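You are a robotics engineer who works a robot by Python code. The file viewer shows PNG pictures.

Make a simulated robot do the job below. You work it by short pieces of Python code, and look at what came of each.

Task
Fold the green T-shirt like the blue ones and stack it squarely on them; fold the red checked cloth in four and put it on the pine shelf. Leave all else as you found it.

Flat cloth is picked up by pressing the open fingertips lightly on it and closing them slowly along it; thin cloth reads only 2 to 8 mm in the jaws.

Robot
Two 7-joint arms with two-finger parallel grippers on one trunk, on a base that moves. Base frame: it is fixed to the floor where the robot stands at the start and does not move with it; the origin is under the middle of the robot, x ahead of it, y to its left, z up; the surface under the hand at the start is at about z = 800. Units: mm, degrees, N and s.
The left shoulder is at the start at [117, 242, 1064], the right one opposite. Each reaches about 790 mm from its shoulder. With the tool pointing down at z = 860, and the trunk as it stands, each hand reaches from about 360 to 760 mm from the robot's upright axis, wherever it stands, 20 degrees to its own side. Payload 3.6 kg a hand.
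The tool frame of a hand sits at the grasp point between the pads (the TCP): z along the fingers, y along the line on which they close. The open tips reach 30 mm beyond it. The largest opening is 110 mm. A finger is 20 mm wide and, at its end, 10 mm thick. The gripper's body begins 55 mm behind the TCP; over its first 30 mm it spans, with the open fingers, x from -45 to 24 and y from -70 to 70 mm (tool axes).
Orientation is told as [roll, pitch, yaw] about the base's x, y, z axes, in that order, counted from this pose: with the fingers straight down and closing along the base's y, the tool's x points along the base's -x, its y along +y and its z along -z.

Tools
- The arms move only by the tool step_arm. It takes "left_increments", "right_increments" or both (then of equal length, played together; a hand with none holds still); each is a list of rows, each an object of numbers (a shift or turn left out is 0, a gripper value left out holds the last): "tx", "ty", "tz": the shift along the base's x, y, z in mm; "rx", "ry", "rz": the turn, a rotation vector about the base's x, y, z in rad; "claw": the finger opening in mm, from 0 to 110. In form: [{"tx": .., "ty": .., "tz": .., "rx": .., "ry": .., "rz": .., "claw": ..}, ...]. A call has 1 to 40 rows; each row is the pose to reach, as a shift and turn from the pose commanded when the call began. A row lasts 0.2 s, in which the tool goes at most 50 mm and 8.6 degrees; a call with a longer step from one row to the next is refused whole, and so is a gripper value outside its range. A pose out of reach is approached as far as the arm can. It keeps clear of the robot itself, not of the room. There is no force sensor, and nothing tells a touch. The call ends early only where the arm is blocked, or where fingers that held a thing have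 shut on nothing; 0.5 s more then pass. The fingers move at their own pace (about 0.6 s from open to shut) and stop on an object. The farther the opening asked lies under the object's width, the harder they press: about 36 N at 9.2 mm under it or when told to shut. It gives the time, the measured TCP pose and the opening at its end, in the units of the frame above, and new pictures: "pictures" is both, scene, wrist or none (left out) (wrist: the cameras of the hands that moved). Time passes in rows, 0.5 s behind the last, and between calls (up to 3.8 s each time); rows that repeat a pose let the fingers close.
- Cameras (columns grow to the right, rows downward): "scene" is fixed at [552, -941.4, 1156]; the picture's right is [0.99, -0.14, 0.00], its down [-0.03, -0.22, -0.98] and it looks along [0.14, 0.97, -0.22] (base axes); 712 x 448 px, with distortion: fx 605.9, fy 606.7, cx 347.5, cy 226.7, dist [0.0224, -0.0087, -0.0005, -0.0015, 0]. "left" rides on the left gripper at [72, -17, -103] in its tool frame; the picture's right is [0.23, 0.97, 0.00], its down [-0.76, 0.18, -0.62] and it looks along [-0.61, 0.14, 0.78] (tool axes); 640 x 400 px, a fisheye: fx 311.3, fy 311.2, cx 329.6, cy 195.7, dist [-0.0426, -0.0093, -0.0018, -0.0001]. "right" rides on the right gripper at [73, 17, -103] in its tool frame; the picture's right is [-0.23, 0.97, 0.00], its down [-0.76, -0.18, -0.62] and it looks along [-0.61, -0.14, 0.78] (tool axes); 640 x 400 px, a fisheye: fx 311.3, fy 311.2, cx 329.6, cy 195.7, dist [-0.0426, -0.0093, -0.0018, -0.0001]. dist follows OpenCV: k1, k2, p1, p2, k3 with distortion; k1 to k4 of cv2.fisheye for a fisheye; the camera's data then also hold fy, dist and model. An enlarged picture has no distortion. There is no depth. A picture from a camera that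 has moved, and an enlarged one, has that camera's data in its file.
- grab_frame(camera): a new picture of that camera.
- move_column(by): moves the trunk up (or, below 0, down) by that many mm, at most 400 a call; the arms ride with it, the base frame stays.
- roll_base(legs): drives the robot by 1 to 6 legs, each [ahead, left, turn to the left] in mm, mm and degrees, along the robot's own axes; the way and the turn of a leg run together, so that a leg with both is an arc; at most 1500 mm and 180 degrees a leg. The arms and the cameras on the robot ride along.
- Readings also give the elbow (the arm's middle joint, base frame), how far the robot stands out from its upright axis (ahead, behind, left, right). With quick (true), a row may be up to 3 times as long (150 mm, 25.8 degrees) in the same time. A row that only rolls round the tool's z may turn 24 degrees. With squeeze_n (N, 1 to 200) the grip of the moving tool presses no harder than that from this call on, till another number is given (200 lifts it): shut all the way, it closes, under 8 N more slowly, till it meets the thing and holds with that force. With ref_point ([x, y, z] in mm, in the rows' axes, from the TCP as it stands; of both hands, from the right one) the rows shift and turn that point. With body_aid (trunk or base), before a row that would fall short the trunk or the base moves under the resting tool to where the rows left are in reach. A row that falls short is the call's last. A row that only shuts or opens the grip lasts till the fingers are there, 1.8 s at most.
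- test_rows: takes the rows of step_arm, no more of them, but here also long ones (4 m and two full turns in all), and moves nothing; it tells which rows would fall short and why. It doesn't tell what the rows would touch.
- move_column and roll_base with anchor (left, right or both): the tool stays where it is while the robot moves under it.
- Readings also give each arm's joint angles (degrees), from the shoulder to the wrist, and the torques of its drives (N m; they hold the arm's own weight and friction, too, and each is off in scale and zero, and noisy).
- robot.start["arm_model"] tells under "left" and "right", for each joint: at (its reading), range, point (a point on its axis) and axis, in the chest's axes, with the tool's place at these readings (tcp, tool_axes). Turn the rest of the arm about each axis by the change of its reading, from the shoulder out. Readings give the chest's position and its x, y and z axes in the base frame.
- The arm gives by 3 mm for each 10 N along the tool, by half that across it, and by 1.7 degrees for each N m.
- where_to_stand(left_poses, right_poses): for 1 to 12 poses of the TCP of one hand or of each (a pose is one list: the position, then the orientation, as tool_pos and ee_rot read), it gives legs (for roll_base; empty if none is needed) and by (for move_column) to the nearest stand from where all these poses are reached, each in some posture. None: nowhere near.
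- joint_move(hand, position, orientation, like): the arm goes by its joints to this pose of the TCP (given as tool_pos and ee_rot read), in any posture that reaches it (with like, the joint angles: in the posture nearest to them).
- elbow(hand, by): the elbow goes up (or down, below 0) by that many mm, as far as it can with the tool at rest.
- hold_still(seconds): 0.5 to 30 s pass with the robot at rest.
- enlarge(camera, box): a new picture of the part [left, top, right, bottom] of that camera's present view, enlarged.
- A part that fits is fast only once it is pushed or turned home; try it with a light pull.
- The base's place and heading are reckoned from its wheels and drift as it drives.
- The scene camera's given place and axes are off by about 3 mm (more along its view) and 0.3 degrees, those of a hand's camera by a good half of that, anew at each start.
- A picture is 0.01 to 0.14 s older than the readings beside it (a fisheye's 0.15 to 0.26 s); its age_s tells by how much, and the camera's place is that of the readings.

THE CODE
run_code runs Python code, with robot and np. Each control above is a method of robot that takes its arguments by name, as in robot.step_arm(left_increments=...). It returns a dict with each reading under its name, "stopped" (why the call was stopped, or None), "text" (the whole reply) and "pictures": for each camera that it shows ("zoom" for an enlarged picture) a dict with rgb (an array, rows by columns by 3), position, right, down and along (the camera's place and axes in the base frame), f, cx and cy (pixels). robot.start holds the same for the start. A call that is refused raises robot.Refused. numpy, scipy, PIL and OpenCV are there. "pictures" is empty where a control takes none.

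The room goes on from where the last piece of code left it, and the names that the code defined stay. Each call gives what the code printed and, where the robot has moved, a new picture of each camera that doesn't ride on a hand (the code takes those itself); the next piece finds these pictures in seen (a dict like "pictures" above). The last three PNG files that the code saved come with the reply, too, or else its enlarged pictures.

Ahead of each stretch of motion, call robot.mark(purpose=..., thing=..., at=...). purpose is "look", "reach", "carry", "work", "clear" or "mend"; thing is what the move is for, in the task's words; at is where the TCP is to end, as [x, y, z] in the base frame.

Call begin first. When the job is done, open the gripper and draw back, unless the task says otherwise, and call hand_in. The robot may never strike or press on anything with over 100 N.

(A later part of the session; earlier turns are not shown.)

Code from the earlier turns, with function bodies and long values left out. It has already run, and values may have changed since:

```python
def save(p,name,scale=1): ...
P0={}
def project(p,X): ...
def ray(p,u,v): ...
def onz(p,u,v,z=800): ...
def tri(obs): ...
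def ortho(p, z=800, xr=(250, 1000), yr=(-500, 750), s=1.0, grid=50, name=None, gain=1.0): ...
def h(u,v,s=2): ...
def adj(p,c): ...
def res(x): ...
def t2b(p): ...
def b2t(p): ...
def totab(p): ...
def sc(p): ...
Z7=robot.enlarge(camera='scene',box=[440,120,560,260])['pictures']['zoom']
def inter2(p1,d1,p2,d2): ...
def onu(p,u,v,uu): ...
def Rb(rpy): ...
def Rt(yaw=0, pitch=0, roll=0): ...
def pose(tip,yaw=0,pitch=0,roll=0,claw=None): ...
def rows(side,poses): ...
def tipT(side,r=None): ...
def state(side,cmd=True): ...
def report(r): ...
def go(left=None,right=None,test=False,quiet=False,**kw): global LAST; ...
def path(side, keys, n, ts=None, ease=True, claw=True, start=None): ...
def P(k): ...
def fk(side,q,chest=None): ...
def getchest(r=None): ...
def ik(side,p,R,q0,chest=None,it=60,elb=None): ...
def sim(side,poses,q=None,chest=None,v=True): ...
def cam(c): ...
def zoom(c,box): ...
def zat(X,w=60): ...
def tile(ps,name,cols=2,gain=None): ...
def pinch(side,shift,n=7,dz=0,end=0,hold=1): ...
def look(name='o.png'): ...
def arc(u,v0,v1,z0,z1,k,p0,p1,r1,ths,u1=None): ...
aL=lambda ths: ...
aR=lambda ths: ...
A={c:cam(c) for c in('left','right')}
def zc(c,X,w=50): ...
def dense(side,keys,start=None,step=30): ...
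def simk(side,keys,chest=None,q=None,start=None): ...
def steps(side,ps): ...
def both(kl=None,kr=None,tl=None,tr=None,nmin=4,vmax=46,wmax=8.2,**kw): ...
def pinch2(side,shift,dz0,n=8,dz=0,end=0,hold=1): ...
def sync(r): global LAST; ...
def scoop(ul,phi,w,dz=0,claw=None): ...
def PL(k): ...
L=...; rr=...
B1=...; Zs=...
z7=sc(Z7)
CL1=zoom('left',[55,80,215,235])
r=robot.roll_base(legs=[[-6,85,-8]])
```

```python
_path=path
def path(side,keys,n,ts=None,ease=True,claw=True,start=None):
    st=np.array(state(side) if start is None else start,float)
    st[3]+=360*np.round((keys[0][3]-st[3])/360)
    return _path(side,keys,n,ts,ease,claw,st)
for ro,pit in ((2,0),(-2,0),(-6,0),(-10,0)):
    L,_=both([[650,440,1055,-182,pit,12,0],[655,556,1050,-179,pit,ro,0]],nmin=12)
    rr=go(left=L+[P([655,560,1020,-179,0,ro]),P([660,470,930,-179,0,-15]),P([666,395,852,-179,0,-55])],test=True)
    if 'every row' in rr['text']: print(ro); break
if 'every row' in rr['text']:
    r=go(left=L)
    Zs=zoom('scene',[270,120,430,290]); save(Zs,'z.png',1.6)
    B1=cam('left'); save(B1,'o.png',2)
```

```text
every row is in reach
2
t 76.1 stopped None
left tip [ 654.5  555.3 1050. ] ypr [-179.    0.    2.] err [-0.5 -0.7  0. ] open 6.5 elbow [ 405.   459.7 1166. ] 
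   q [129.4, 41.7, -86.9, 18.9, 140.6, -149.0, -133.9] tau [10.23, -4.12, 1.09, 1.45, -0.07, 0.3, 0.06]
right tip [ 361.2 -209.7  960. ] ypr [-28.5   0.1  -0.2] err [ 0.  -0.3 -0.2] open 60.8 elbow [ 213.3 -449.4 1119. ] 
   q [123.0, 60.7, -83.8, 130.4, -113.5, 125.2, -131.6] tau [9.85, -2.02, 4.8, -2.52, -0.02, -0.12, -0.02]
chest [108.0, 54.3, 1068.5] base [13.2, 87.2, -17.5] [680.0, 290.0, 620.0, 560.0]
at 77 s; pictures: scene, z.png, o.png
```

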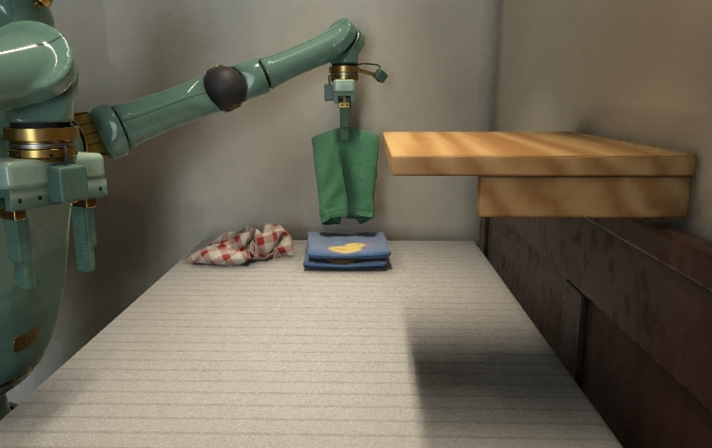

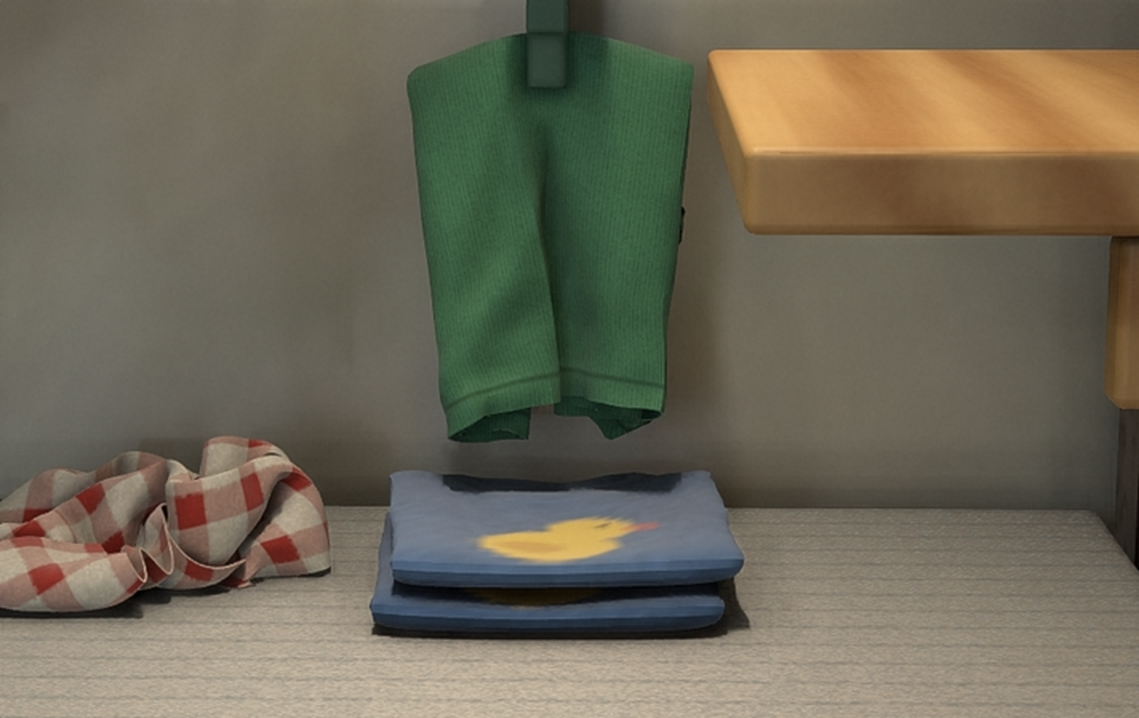

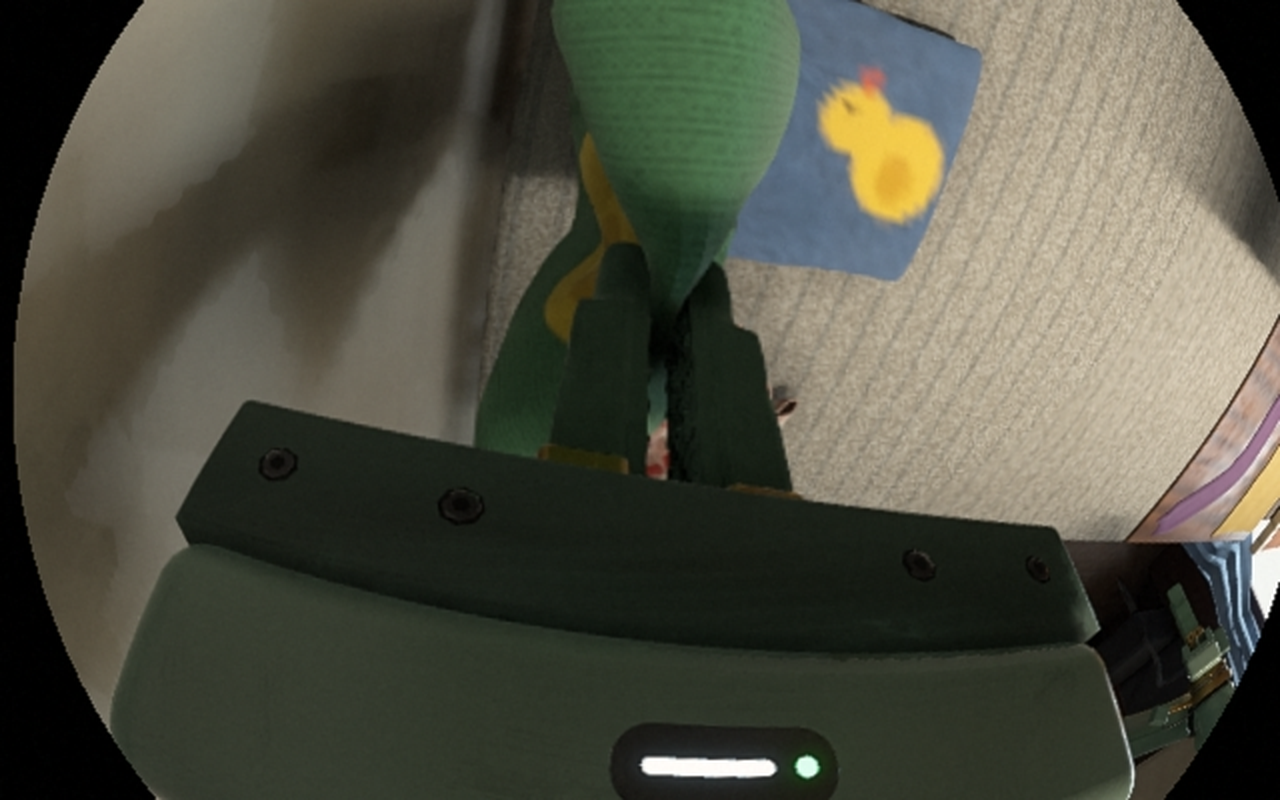

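```python
L,_=both([[654,572,1034,-179,0,0,0],[654,570,1021,-179,0,1,0],[656,530,1007,-179,0,4,0],[658,490,983,-179,0,-2,0],[661,455,952,-179,0,-14,0]],tl=[1.5,2.6,5,7.5,10],nmin=11)
rr=go(left=L,test=True)
if 'every row' in rr['text']:
    r=go(left=L)
    Zs=zoom('scene',[280,160,420,285]); save(Zs,'z.png',1.6)
    B1=cam('left'); save(B1,'o.png',2)
```

```text
every row is in reach
t 79.7 stopped None
left tip [661.1 454.8 952. ] ypr [-178.9    0.1  -14.1] err [ 0.  -0.2 -0. ] open 6.5 elbow [ 393.6  497.9 1111.1] 
   q [118.7, 50.8, -91.9, 68.3, 132.1, -135.4, -105.4] tau [10.76, -1.72, 6.27, -0.95, -0.14, -0.06, 0.0]
right tip [ 361.1 -209.5  960.2] ypr [-28.5   0.1  -0.2] err [-0.1 -0.1  0. ] open 60.8 elbow [ 213.3 -449.4 1119. ] 
   q [123.0, 60.7, -83.8, 130.4, -113.5, 125.2, -131.6] tau [10.17, -1.29, 4.73, -2.37, -0.08, -0.23, -0.02]
chest [107.9, 54.5, 1068.5] base [13.2, 87.2, -17.5] [700.0, 290.0, 530.0, 560.0]
at 82 s; pictures: scene, z.png, o.png
```

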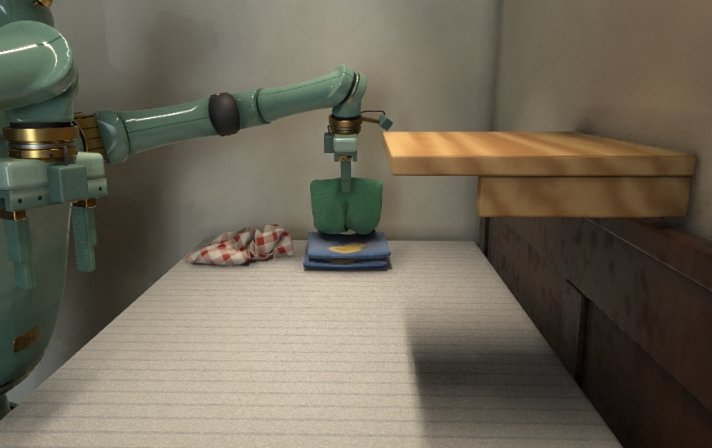

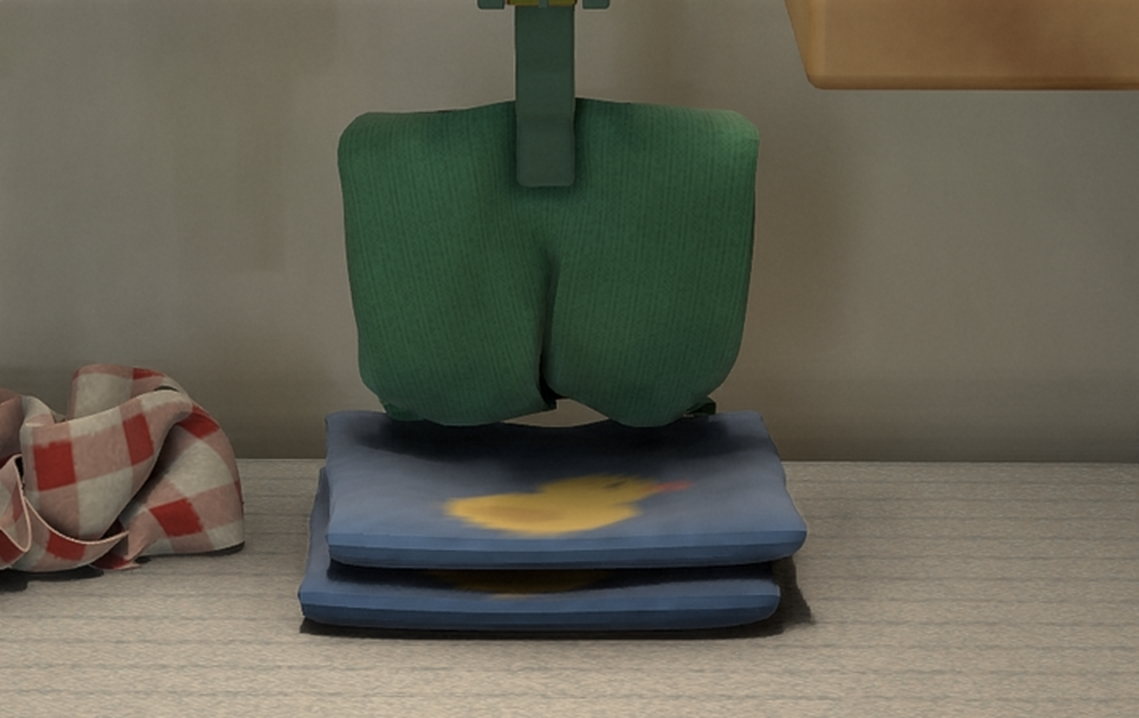

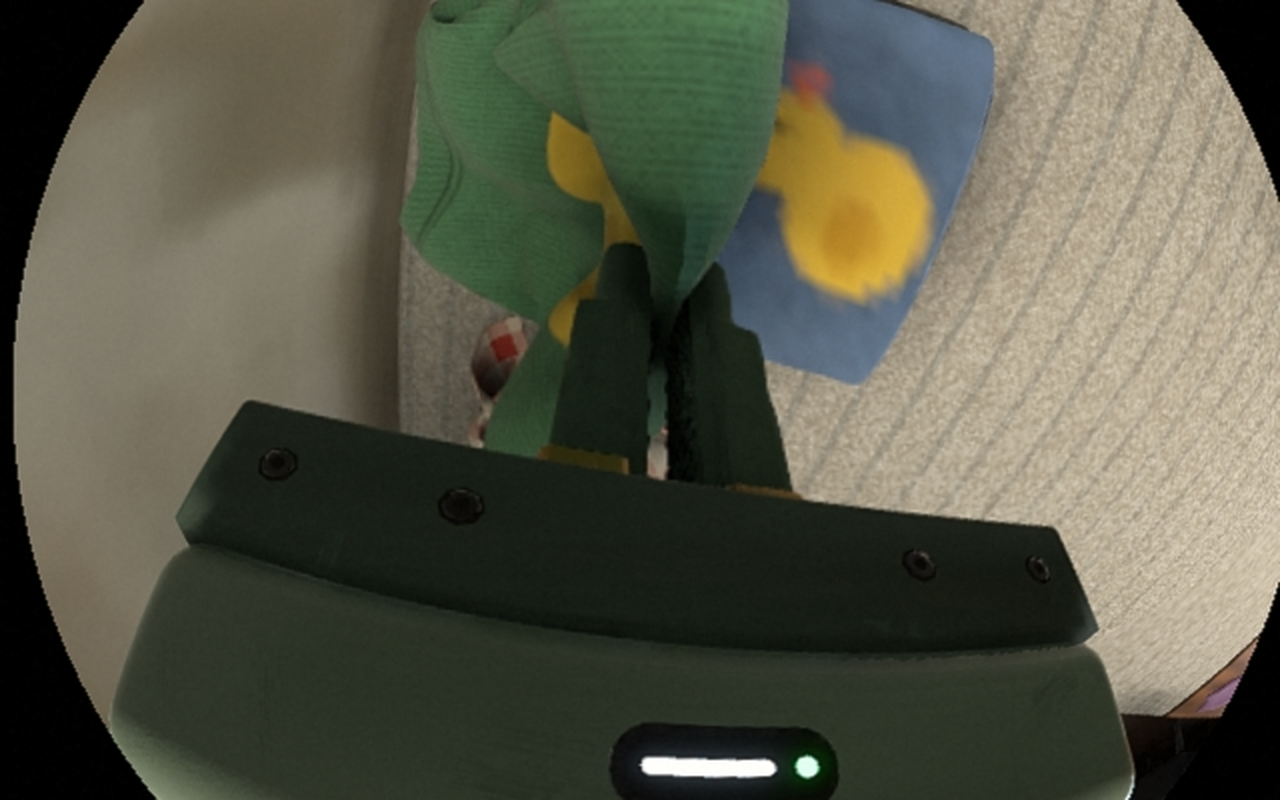

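```python
L,_=both([[663,424,918,-179,0,-29,0],[665,403,884,-179,0,-44,0],[667,392,858,-179,0,-57,0]],nmin=9)
rr=go(left=L,test=True)
if 'every row' in rr['text']:
    r=go(left=L)
    Zs=zoom('scene',[285,190,415,280]); save(Zs,'z.png',1.6)
    B1=cam('left'); save(B1,'o.png',2)
    ortho(B1,z=852,xr=(520,800),yr=(300,640),s=2.5,grid=20,name='o2.png');
```

```text
every row is in reach
t 83.8 stopped None
left tip [667.3 391.8 859.3] ypr [-179.3    0.3  -57. ] err [ 0.1 -0.2  1.3] open 6.0 elbow [ 454.7  379.5 1074. ] 
   q [110.4, 26.1, -116.5, 66.3, 123.1, -145.5, -76.6] tau [11.6, 0.04, 4.7, -1.34, -0.4, -0.44, 0.02]
right tip [ 361.1 -209.7  960.1] ypr [-28.5   0.1  -0.2] err [-0.1 -0.3 -0.1] open 60.8 elbow [ 212.4 -449.6 1119.1] 
   q [123.0, 60.7, -83.8, 130.4, -113.5, 125.2, -131.6] tau [9.54, -1.38, 5.0, -2.28, -0.05, -0.19, -0.03]
chest [107.8, 54.3, 1068.5] base [13.2, 87.2, -17.5] [730.0, 290.0, 430.0, 560.0]
at 86 s; pictures: scene, z.png, o.png, o2.png
```

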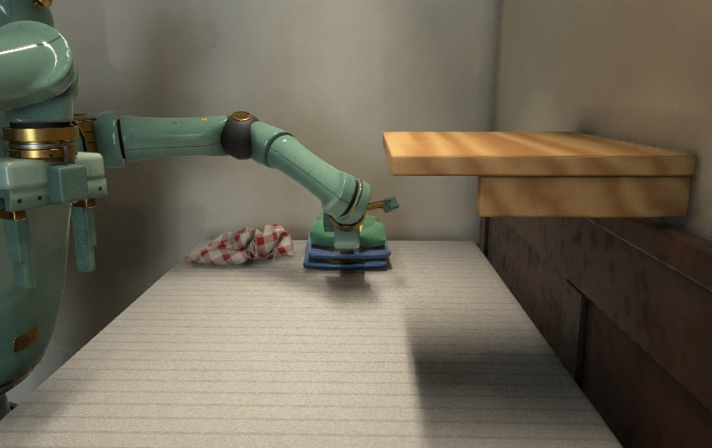

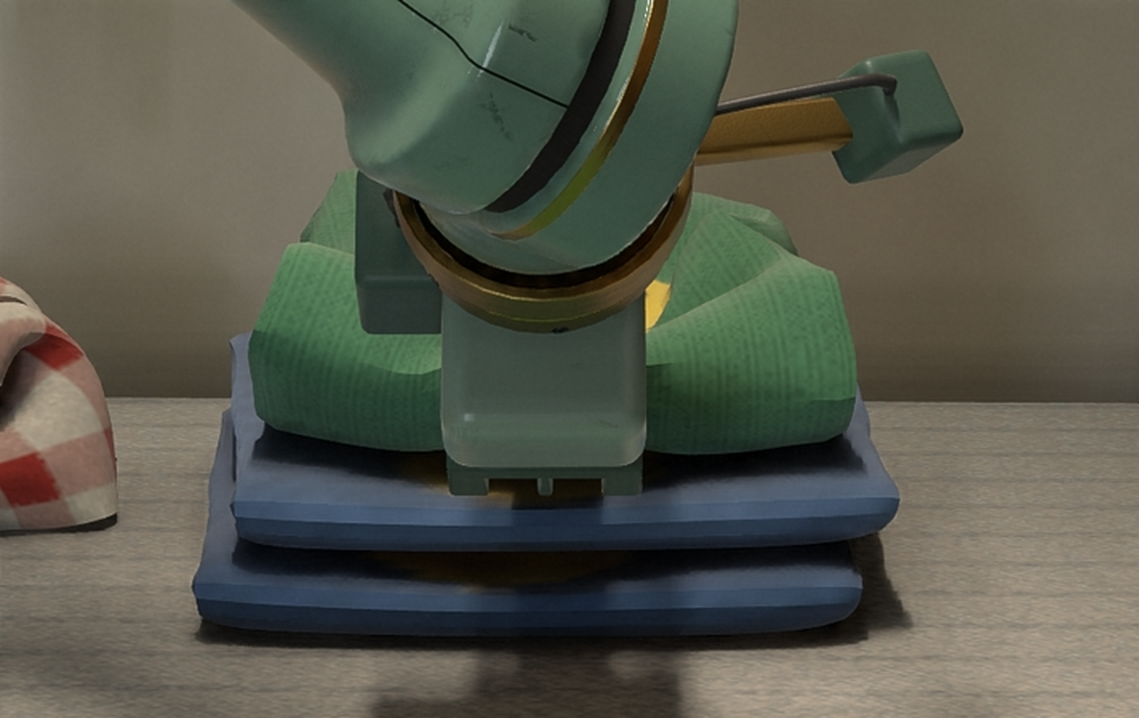

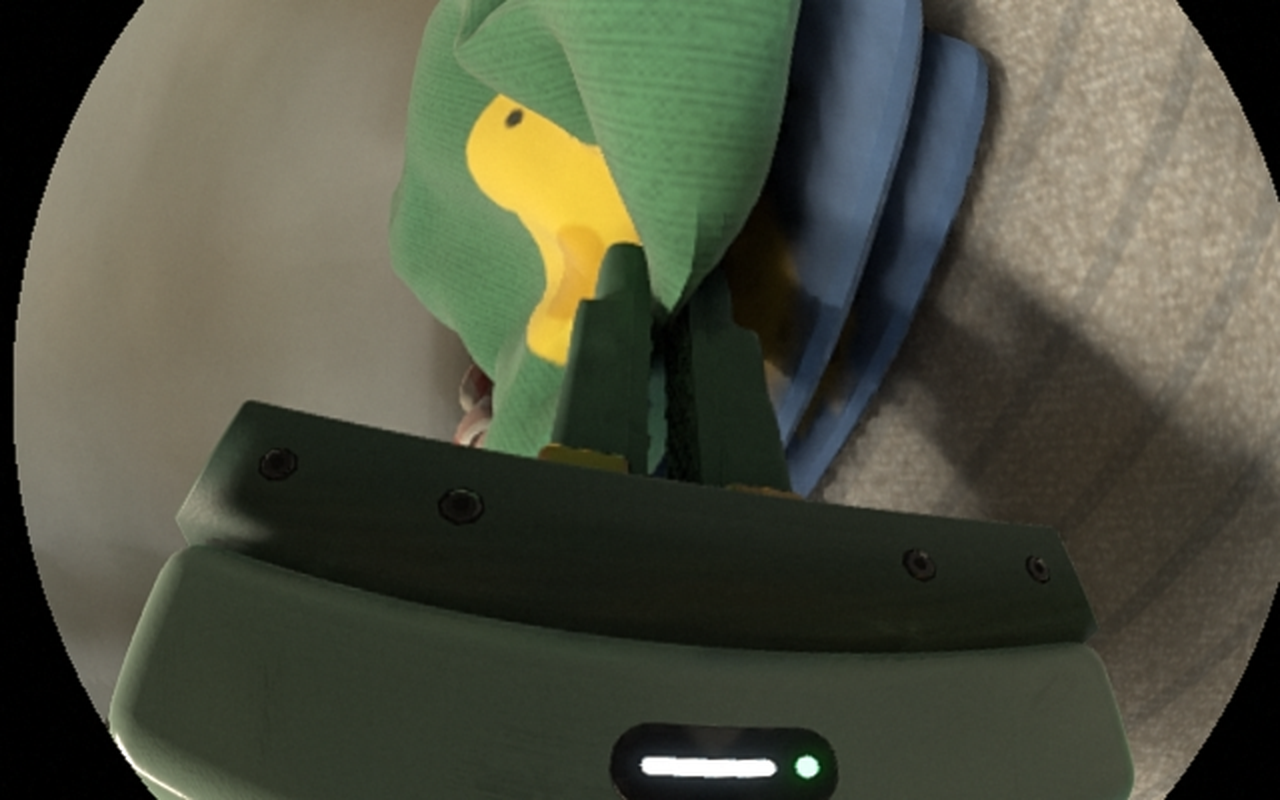

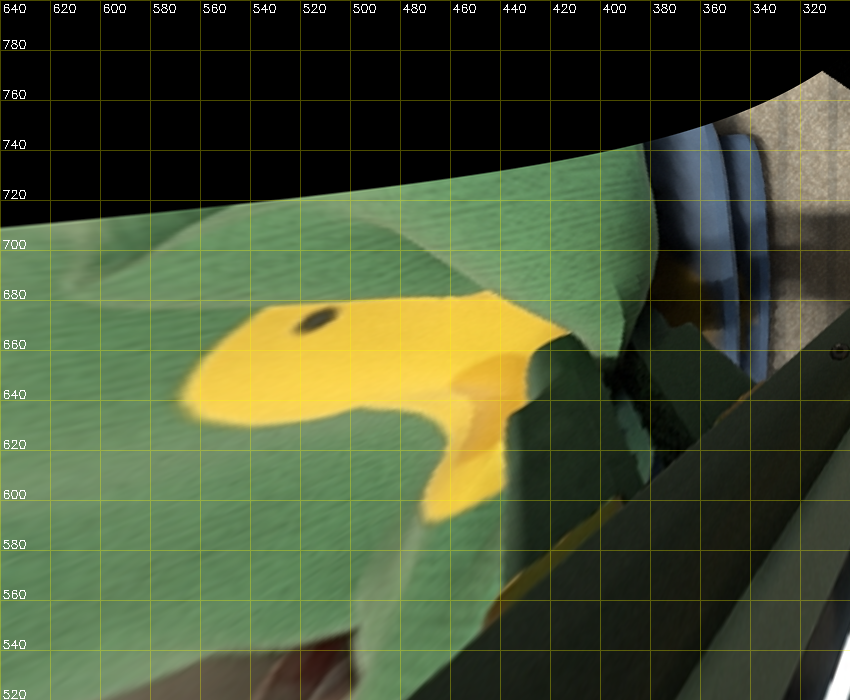

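```python
L=[P(k) for k in [[667,385,857,-179,0,-59,0],[667,376,855,-179,0,-61,0],[667,370,854,-179,0,-62,0],[667,370,854,-179,0,-62,0],[667,372,857,-179,0,-62,14],[667,373,862,-179,0,-62,26],[667,368,865,-179,0,-62,32],[667,356,866,-179,0,-61,32],[667,340,870,-179,0,-58,32],[665,325,885,-178,0,-52,32]]]
st=[665,325,885,-178,0,-52,32]
L+=path('left',[[650,335,935,-172,4,-34,32],[630,385,975,-160,10,-14,32]],8,start=st)
print(steps('left',L))
rr=go(left=L,test=True)
if 'every row' in rr['text']:
    robot.mark(purpose='clear',thing='green T-shirt',at=list(map(float,L[-1][0])))
    r=go(left=L)
    Zs=zoom('scene',[285,195,415,280]); save(Zs,'z.png',1.6)
    B1=cam('left'); save(B1,'o.png',2)
    ortho(B1,z=855,xr=(520,800),yr=(300,640),s=2.5,grid=20,name='o2.png');
```

```text
(np.float64(22.030395051097173), np.float64(6.631149921404649))
every row is in reach
t 91.6 stopped None
left tip [630.1 385.  975.4] ypr [-160.1   10.2  -13.9] err [-0.   0.   0.4] open 32.0 elbow [ 385.6  498.1 1145.2] 
   q [129.1, 50.2, -102.2, 86.3, 136.8, -131.8, -70.1] tau [9.42, -3.81, 6.52, -1.84, -0.14, -0.19, 0.03]
right tip [ 361.  -209.7  960.1] ypr [-28.5   0.2  -0.2] err [-0.1 -0.3 -0.1] open 60.8 elbow [ 212.6 -450.6 1119. ] 
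   q [123.0, 60.7, -83.8, 130.4, -113.5, 125.2, -131.6] tau [10.63, -2.32, 4.63, -2.33, -0.08, -0.12, -0.03]
chest [107.8, 54.4, 1068.5] base [13.2, 87.2, -17.5] [660.0, 290.0, 530.0, 560.0]
at 92 s; pictures: scene, z.png, o.png, o2.png
```

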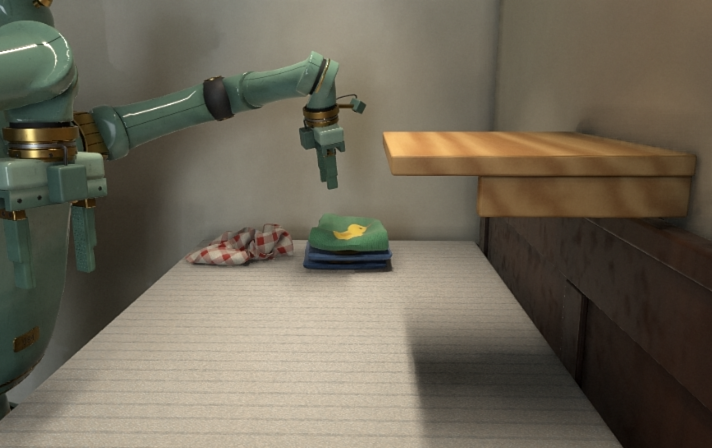

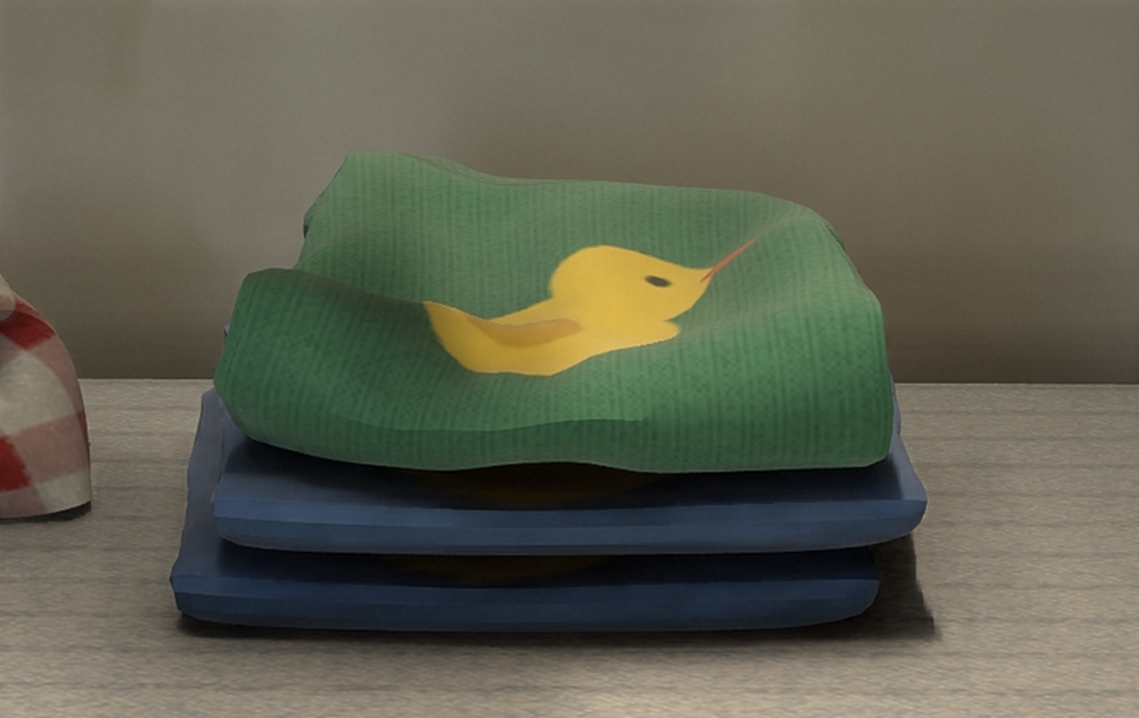

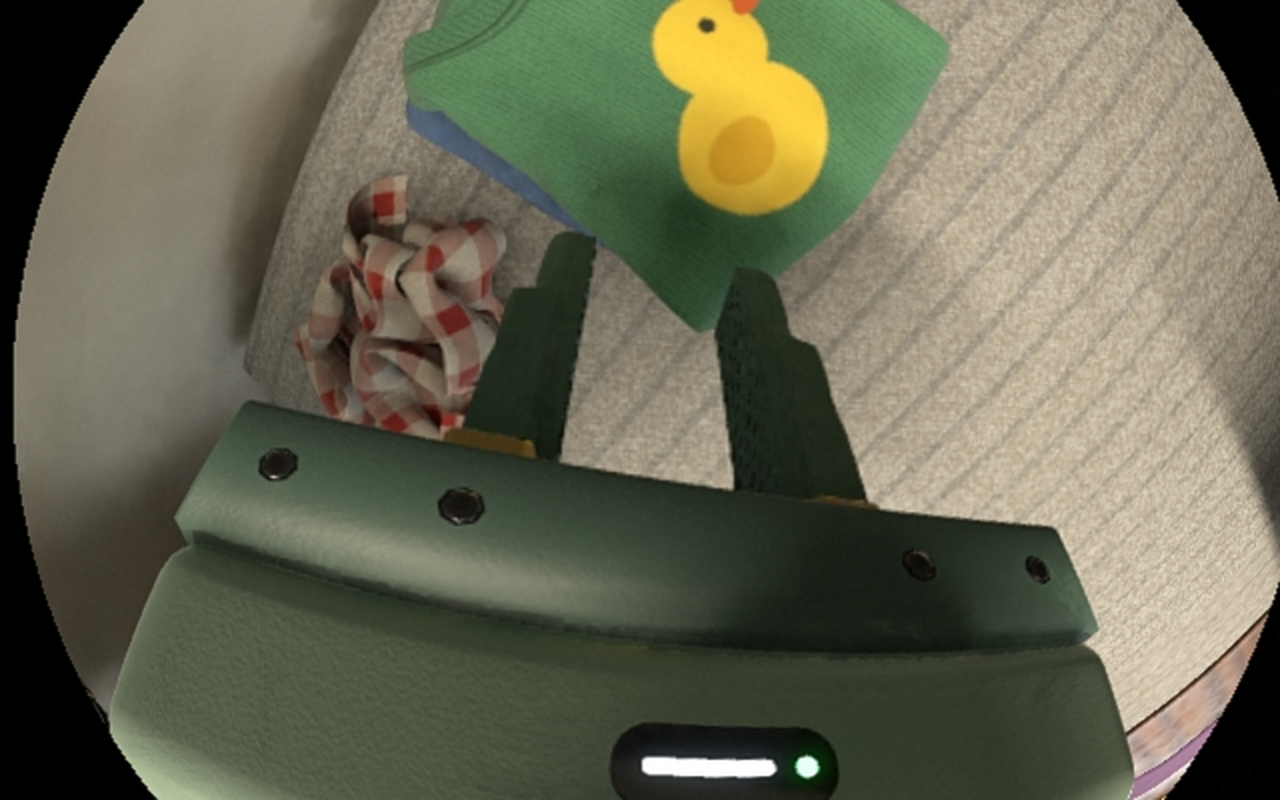

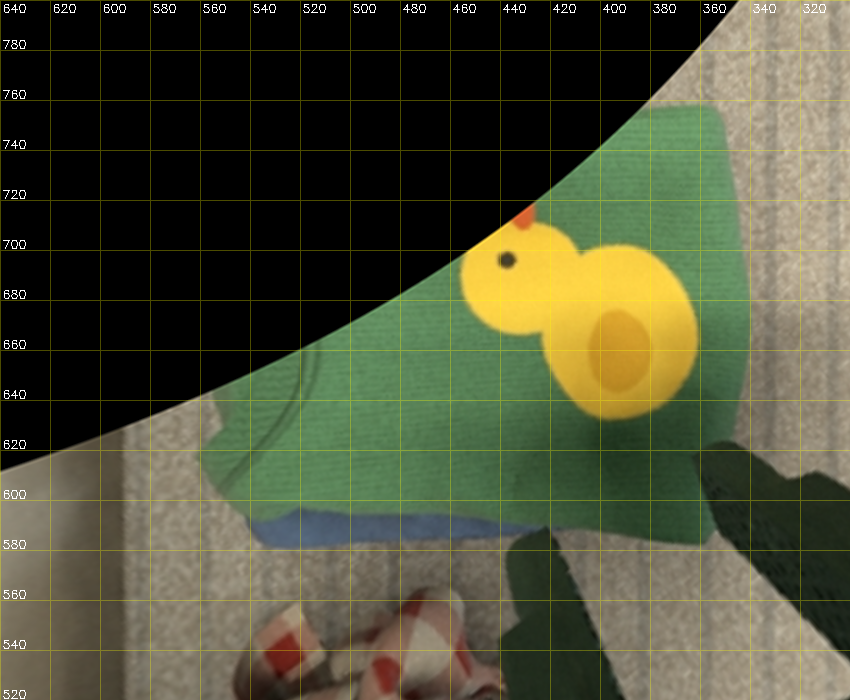

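```python
L,_=both([[648,460,955,-120,3,-4,90],[663,508,915,-88,0,0,106]],nmin=8)
st=[663,508,915,-88,0,0,106]
rr=go(left=L,test=True)
robot.mark(purpose='work',thing='green T-shirt',at=list(map(float,P([663,508,835,-88,0,0])[0])))
r=go(left=L)
B2=cam('left'); Zs=zoom('scene',[285,195,415,280])
tile([B2,ortho(B2,z=865,xr=(540,800),yr=(300,640),s=1.8,grid=20)],'o.png')
```

```text
every row is in reach
t 94.6 stopped None
left tip [662.8 507.7 914.7] ypr [-88.1   0.2  -0.2] err [-0.1 -0.4 -0.3] open 107.0 elbow [ 374.8  520.4 1112.1] 
   q [122.4, 55.9, -105.3, 57.2, 136.6, -115.2, -41.4] tau [10.37, -2.98, 5.12, -0.68, -0.07, 0.24, 0.07]
right tip [ 361.2 -209.6  960.1] ypr [-28.5   0.1  -0.2] err [ 0.  -0.2 -0.1] open 60.8 elbow [ 212.3 -449.6 1118.9] 
   q [123.0, 60.7, -83.8, 130.4, -113.5, 125.2, -131.6] tau [10.12, -2.25, 4.87, -2.4, -0.07, -0.15, -0.04]
chest [107.9, 54.5, 1068.5] base [13.2, 87.2, -17.5] [670.0, 290.0, 610.0, 560.0]
at 95 s; pictures: scene, o.png
```

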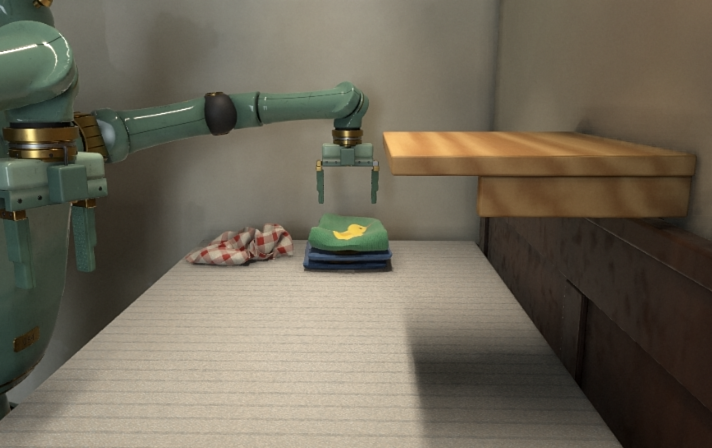

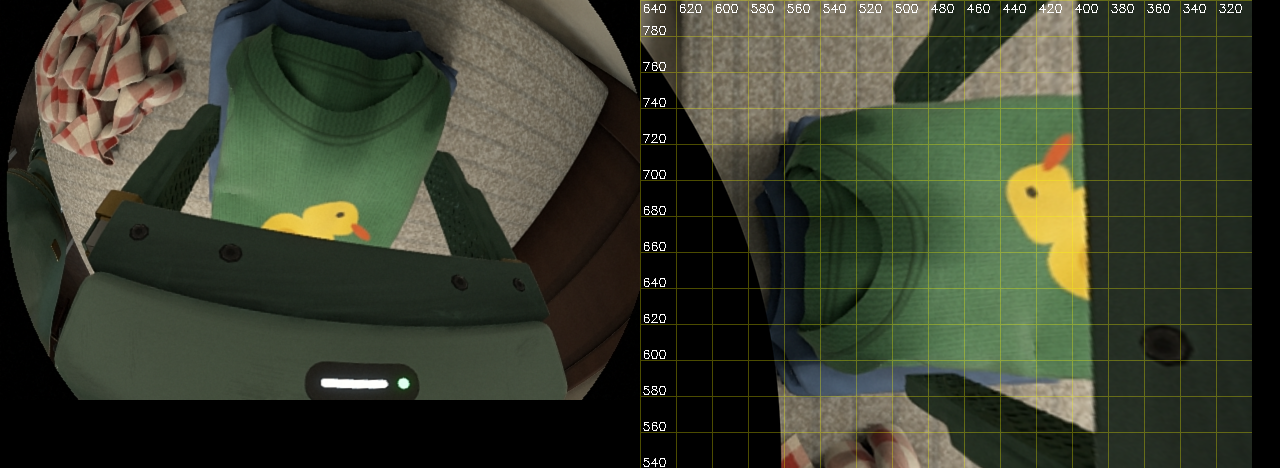

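```python
L=path('left',[[667,505,880,-88,0,0,96],[667,505,832,-88,0,0,96]],7)
r=go(left=L+[L[-1]])
Zp=zoom('scene',[285,195,415,280])
L=path('left',[[667,503,875,-88,0,0,100],[669,450,902,-88,0,0,108]],7)
r=go(left=L)
Zq=zoom('scene',[285,195,415,280])
tile([Zs,Zp,Zq,cam('left')],'o.png')
```

```text
t 96.3 stopped None
left tip [666.2 504.1 851.4] ypr [-88.2   0.3  -0.3] err [-0.7 -1.1 19.4] open 95.0 elbow [ 381.5  517.5 1088.1] 
   q [114.4, 55.1, -106.1, 56.3, 131.5, -103.7, -47.5] tau [-3.91, -2.59, -4.54, 2.03, 0.75, 0.9, 0.01]
right tip [ 358.4 -211.2  960. ] ypr [-28.5   0.1   0. ] err [-2.8 -1.9 -0.2] open 60.8 elbow [ 212.4 -449.5 1119.8] 
   q [122.5, 60.7, -84.1, 130.4, -113.7, 124.8, -131.4] tau [9.95, -1.6, 4.61, -2.35, -0.08, -0.21, -0.03]
chest [103.6, 53.5, 1070.5] base [13.3, 87.2, -17.5] [660.0, 290.0, 600.0, 570.0]
t 99.3 stopped None
left tip [669.  449.5 902.2] ypr [-88.1   0.1   0.1] err [-0.  -0.6  0.2] open 106.0 elbow [ 385.1  508.9 1112. ] 
   q [120.7, 53.1, -105.1, 63.8, 135.4, -111.3, -34.2] tau [9.76, -2.36, 5.64, -0.88, 0.05, 0.22, 0.08]
right tip [ 361.  -209.3  960.6] ypr [-28.5   0.1  -0.2] err [-0.2  0.2  0.4] open 60.8 elbow [ 212.4 -449.5 1119.8] 
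   q [122.8, 60.7, -83.9, 130.4, -113.6, 125.1, -131.5] tau [9.87, -1.56, 4.62, -2.52, -0.09, -0.16, -0.01]
chest [107.2, 55.0, 1069.6] base [13.3, 87.2, -17.5] [680.0, 290.0, 550.0, 560.0]
at 99 s; pictures: scene, o.png
```

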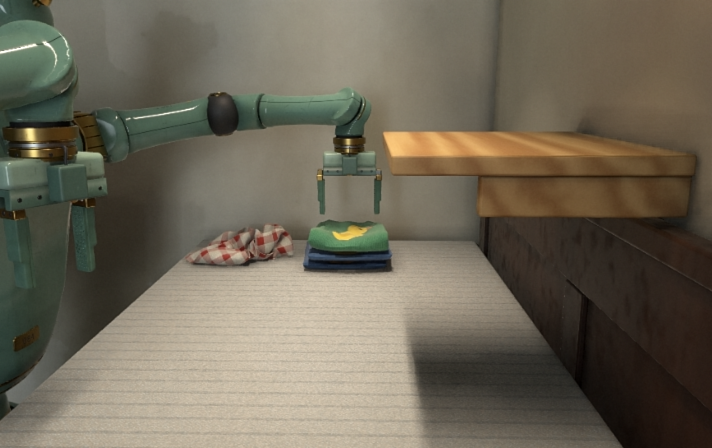

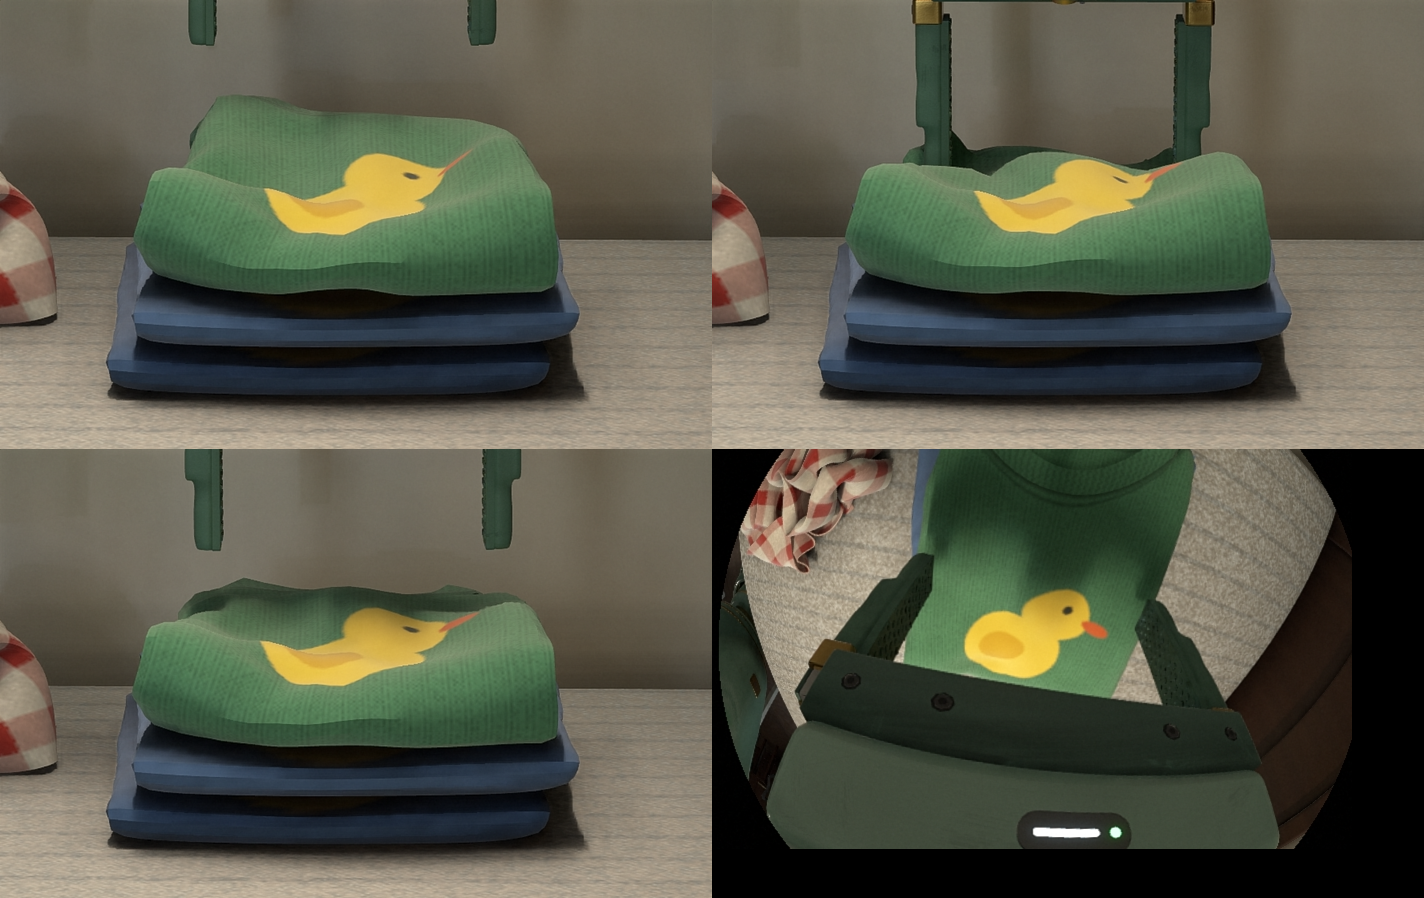

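```python
K=[[670,440,880,-88,0,0,108],[670,440,853,-88,0,0,108]]
L=path('left',K,6); L+=[L[-1]]
L+=path('left',[[670,436,880,-88,0,0,108],[670,410,898,-88,0,0,108],[670,384,884,-88,0,0,108],[670,380,852,-88,0,0,108]],11,start=K[-1]); L+=[L[-1]]
robot.mark(purpose='work',thing='green T-shirt',at=list(map(float,L[-1][0])))
r=go(left=L)
Zp=zoom('scene',[285,195,415,280])
L=path('left',[[669,382,890,-88,0,0,100],[620,420,940,-88,0,0,70],[560,455,955,-88,0,0,50]],9)
robot.mark(purpose='clear',thing='green T-shirt',at=list(map(float,L[-1][0])))
r=go(left=L)
Zq=zoom('scene',[285,195,415,280]); B3=cam('left')
tile([Zp,Zq],'z.png'); save(B3,'o.png',2)
ortho(B3,z=825,xr=(280,800),yr=(320,660),s=2.2,grid=20,name='o2.png');
```

```text
t 103.2 stopped None
left tip [670.1 379.7 853.6] ypr [-88.1   0.1   0.2] err [-0.  -0.3  1.6] open 106.0 elbow [ 402.2  489.5 1100.1] 
   q [116.5, 48.5, -107.3, 70.0, 130.9, -100.9, -28.8] tau [8.8, -2.0, 4.53, -1.43, -0.02, 0.32, 0.01]
right tip [ 360.7 -209.7  960.3] ypr [-28.5   0.1  -0.2] err [-0.5 -0.3  0.1] open 60.8 elbow [ 212.4 -449.5 1119.8] 
   q [122.6, 60.7, -84.0, 130.4, -113.7, 124.9, -131.5] tau [9.72, -1.69, 4.91, -2.14, -0.13, -0.27, 0.01]
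chest [106.5, 54.6, 1070.7] base [13.3, 87.2, -17.5] [690.0, 290.0, 530.0, 560.0]
t 105.5 stopped None
left tip [560.1 454.8 955.1] ypr [-88.1   0.    0.1] err [ 0.1 -0.2  0.1] open 50.2 elbow [ 301.   575.4 1125.1] 
   q [138.9, 71.1, -111.6, 94.9, 143.6, -122.8, -14.8] tau [6.55, -6.9, 6.13, -1.08, 0.03, 0.04, 0.0]
right tip [ 361.  -209.5  960.2] ypr [-28.5   0.1  -0.2] err [-0.2 -0.   0. ] open 60.8 elbow [ 212.4 -449.5 1119.8] 
   q [122.8, 60.7, -84.0, 130.4, -113.6, 125.0, -131.5] tau [10.32, -2.08, 4.77, -2.38, -0.08, -0.16, -0.04]
chest [107.1, 54.7, 1070.1] base [13.3, 87.2, -17.5] [560.0, 290.0, 590.0, 560.0]
at 106 s; pictures: scene, z.png, o.png, o2.png
```

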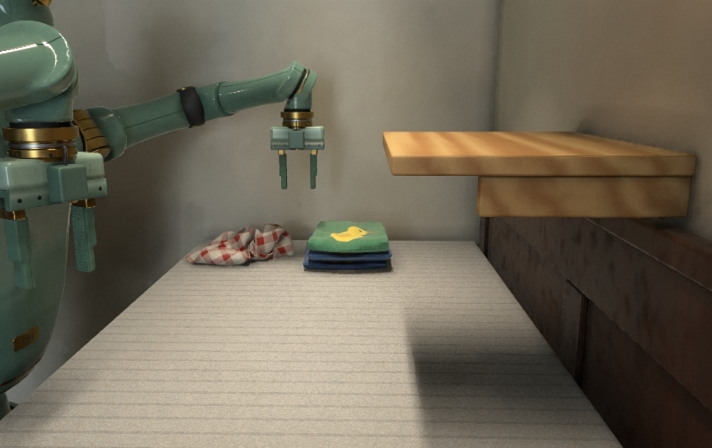

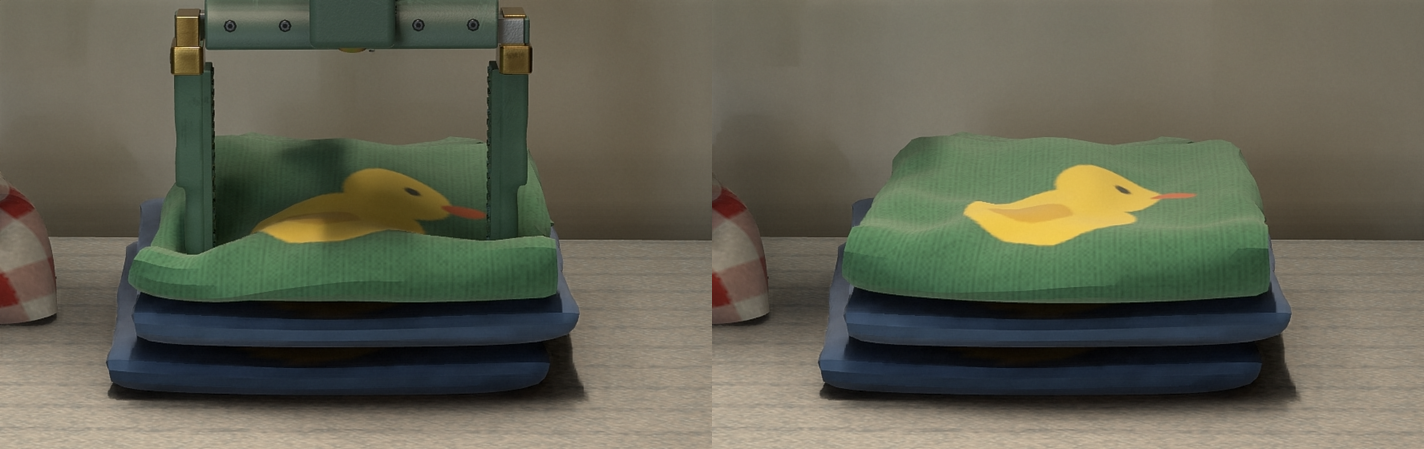

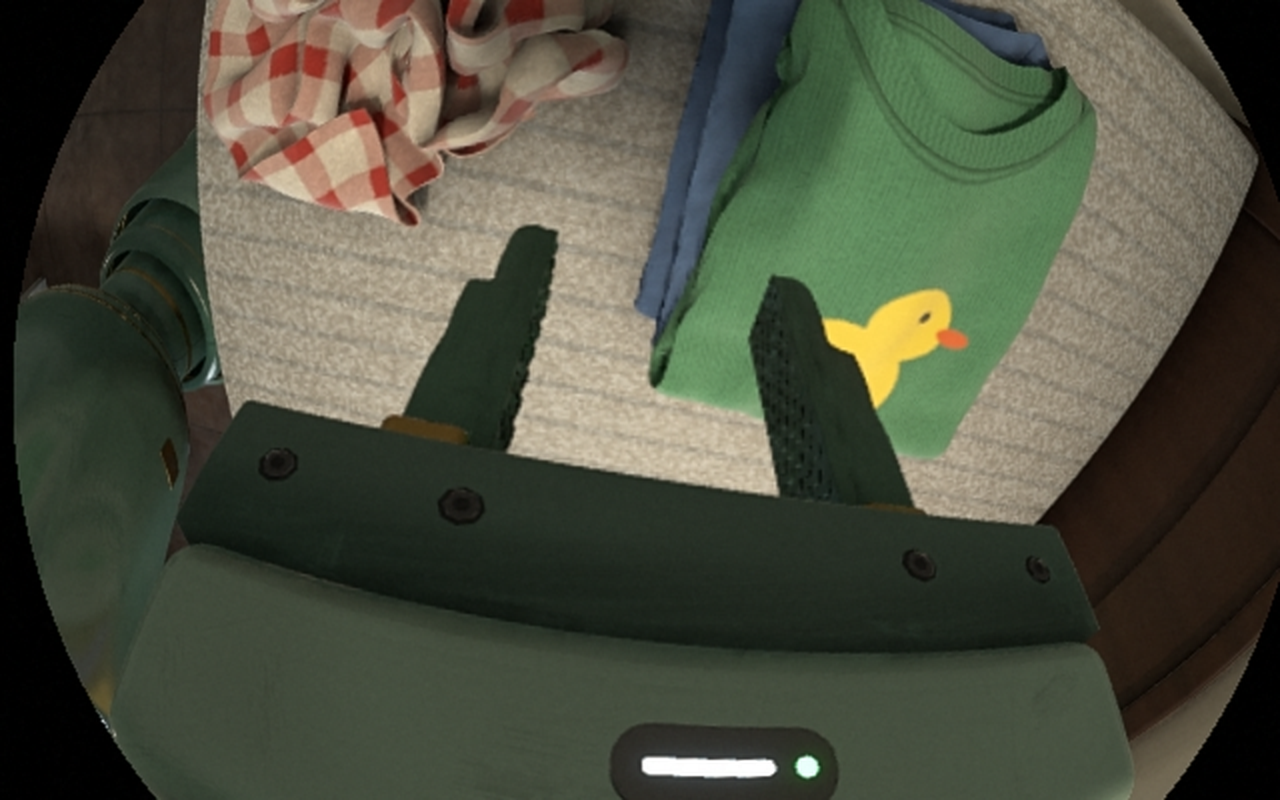

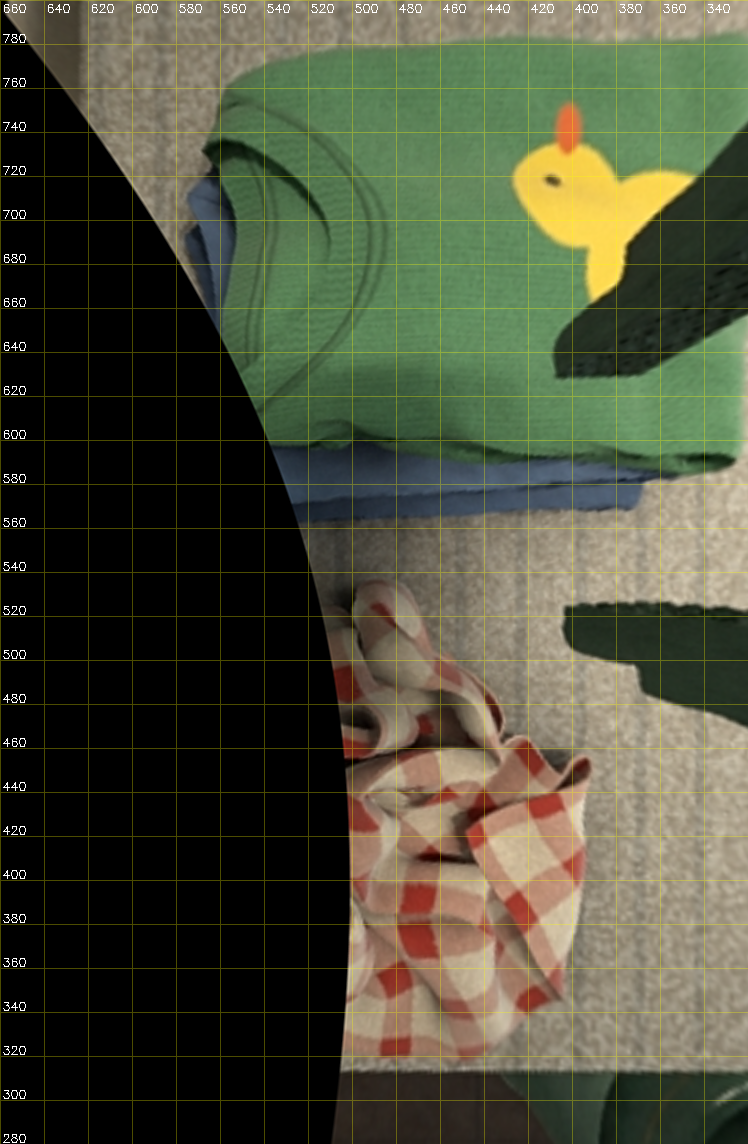

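```python
CL2=zoom('left',[95,0,320,125]); save(CL2,'z.png',1.7)
L0=totab(P0['left'])
print('A',tri([(CL1,*h(858,710,1.7)),(B3,*h(366,111)),(L0,*h(1083,242))]))
print('A',tri([(CL1,*h(858,710,1.7)),(B3,*h(366,111))]))
print('B',tri([(CL1,*h(349,356,1.7)),(B1,*h(407,176))]))
CS1=zoom('scene',[180,205,300,280]); save(CS1,'z2.png',1.7)
```

```text
A (array([377.2, 443. , 766.7]), [8.872880883818864, 24.03175895317999, 24.734994955211565])
A (array([420.1, 445. , 816.4]), [0.6412675855607031, 0.6412675855607654])
B (array([534.9, 546.7, 803.2]), [0.40439545185852976, 0.40439545185861736])
at 106 s; pictures: z.png, z2.png
```

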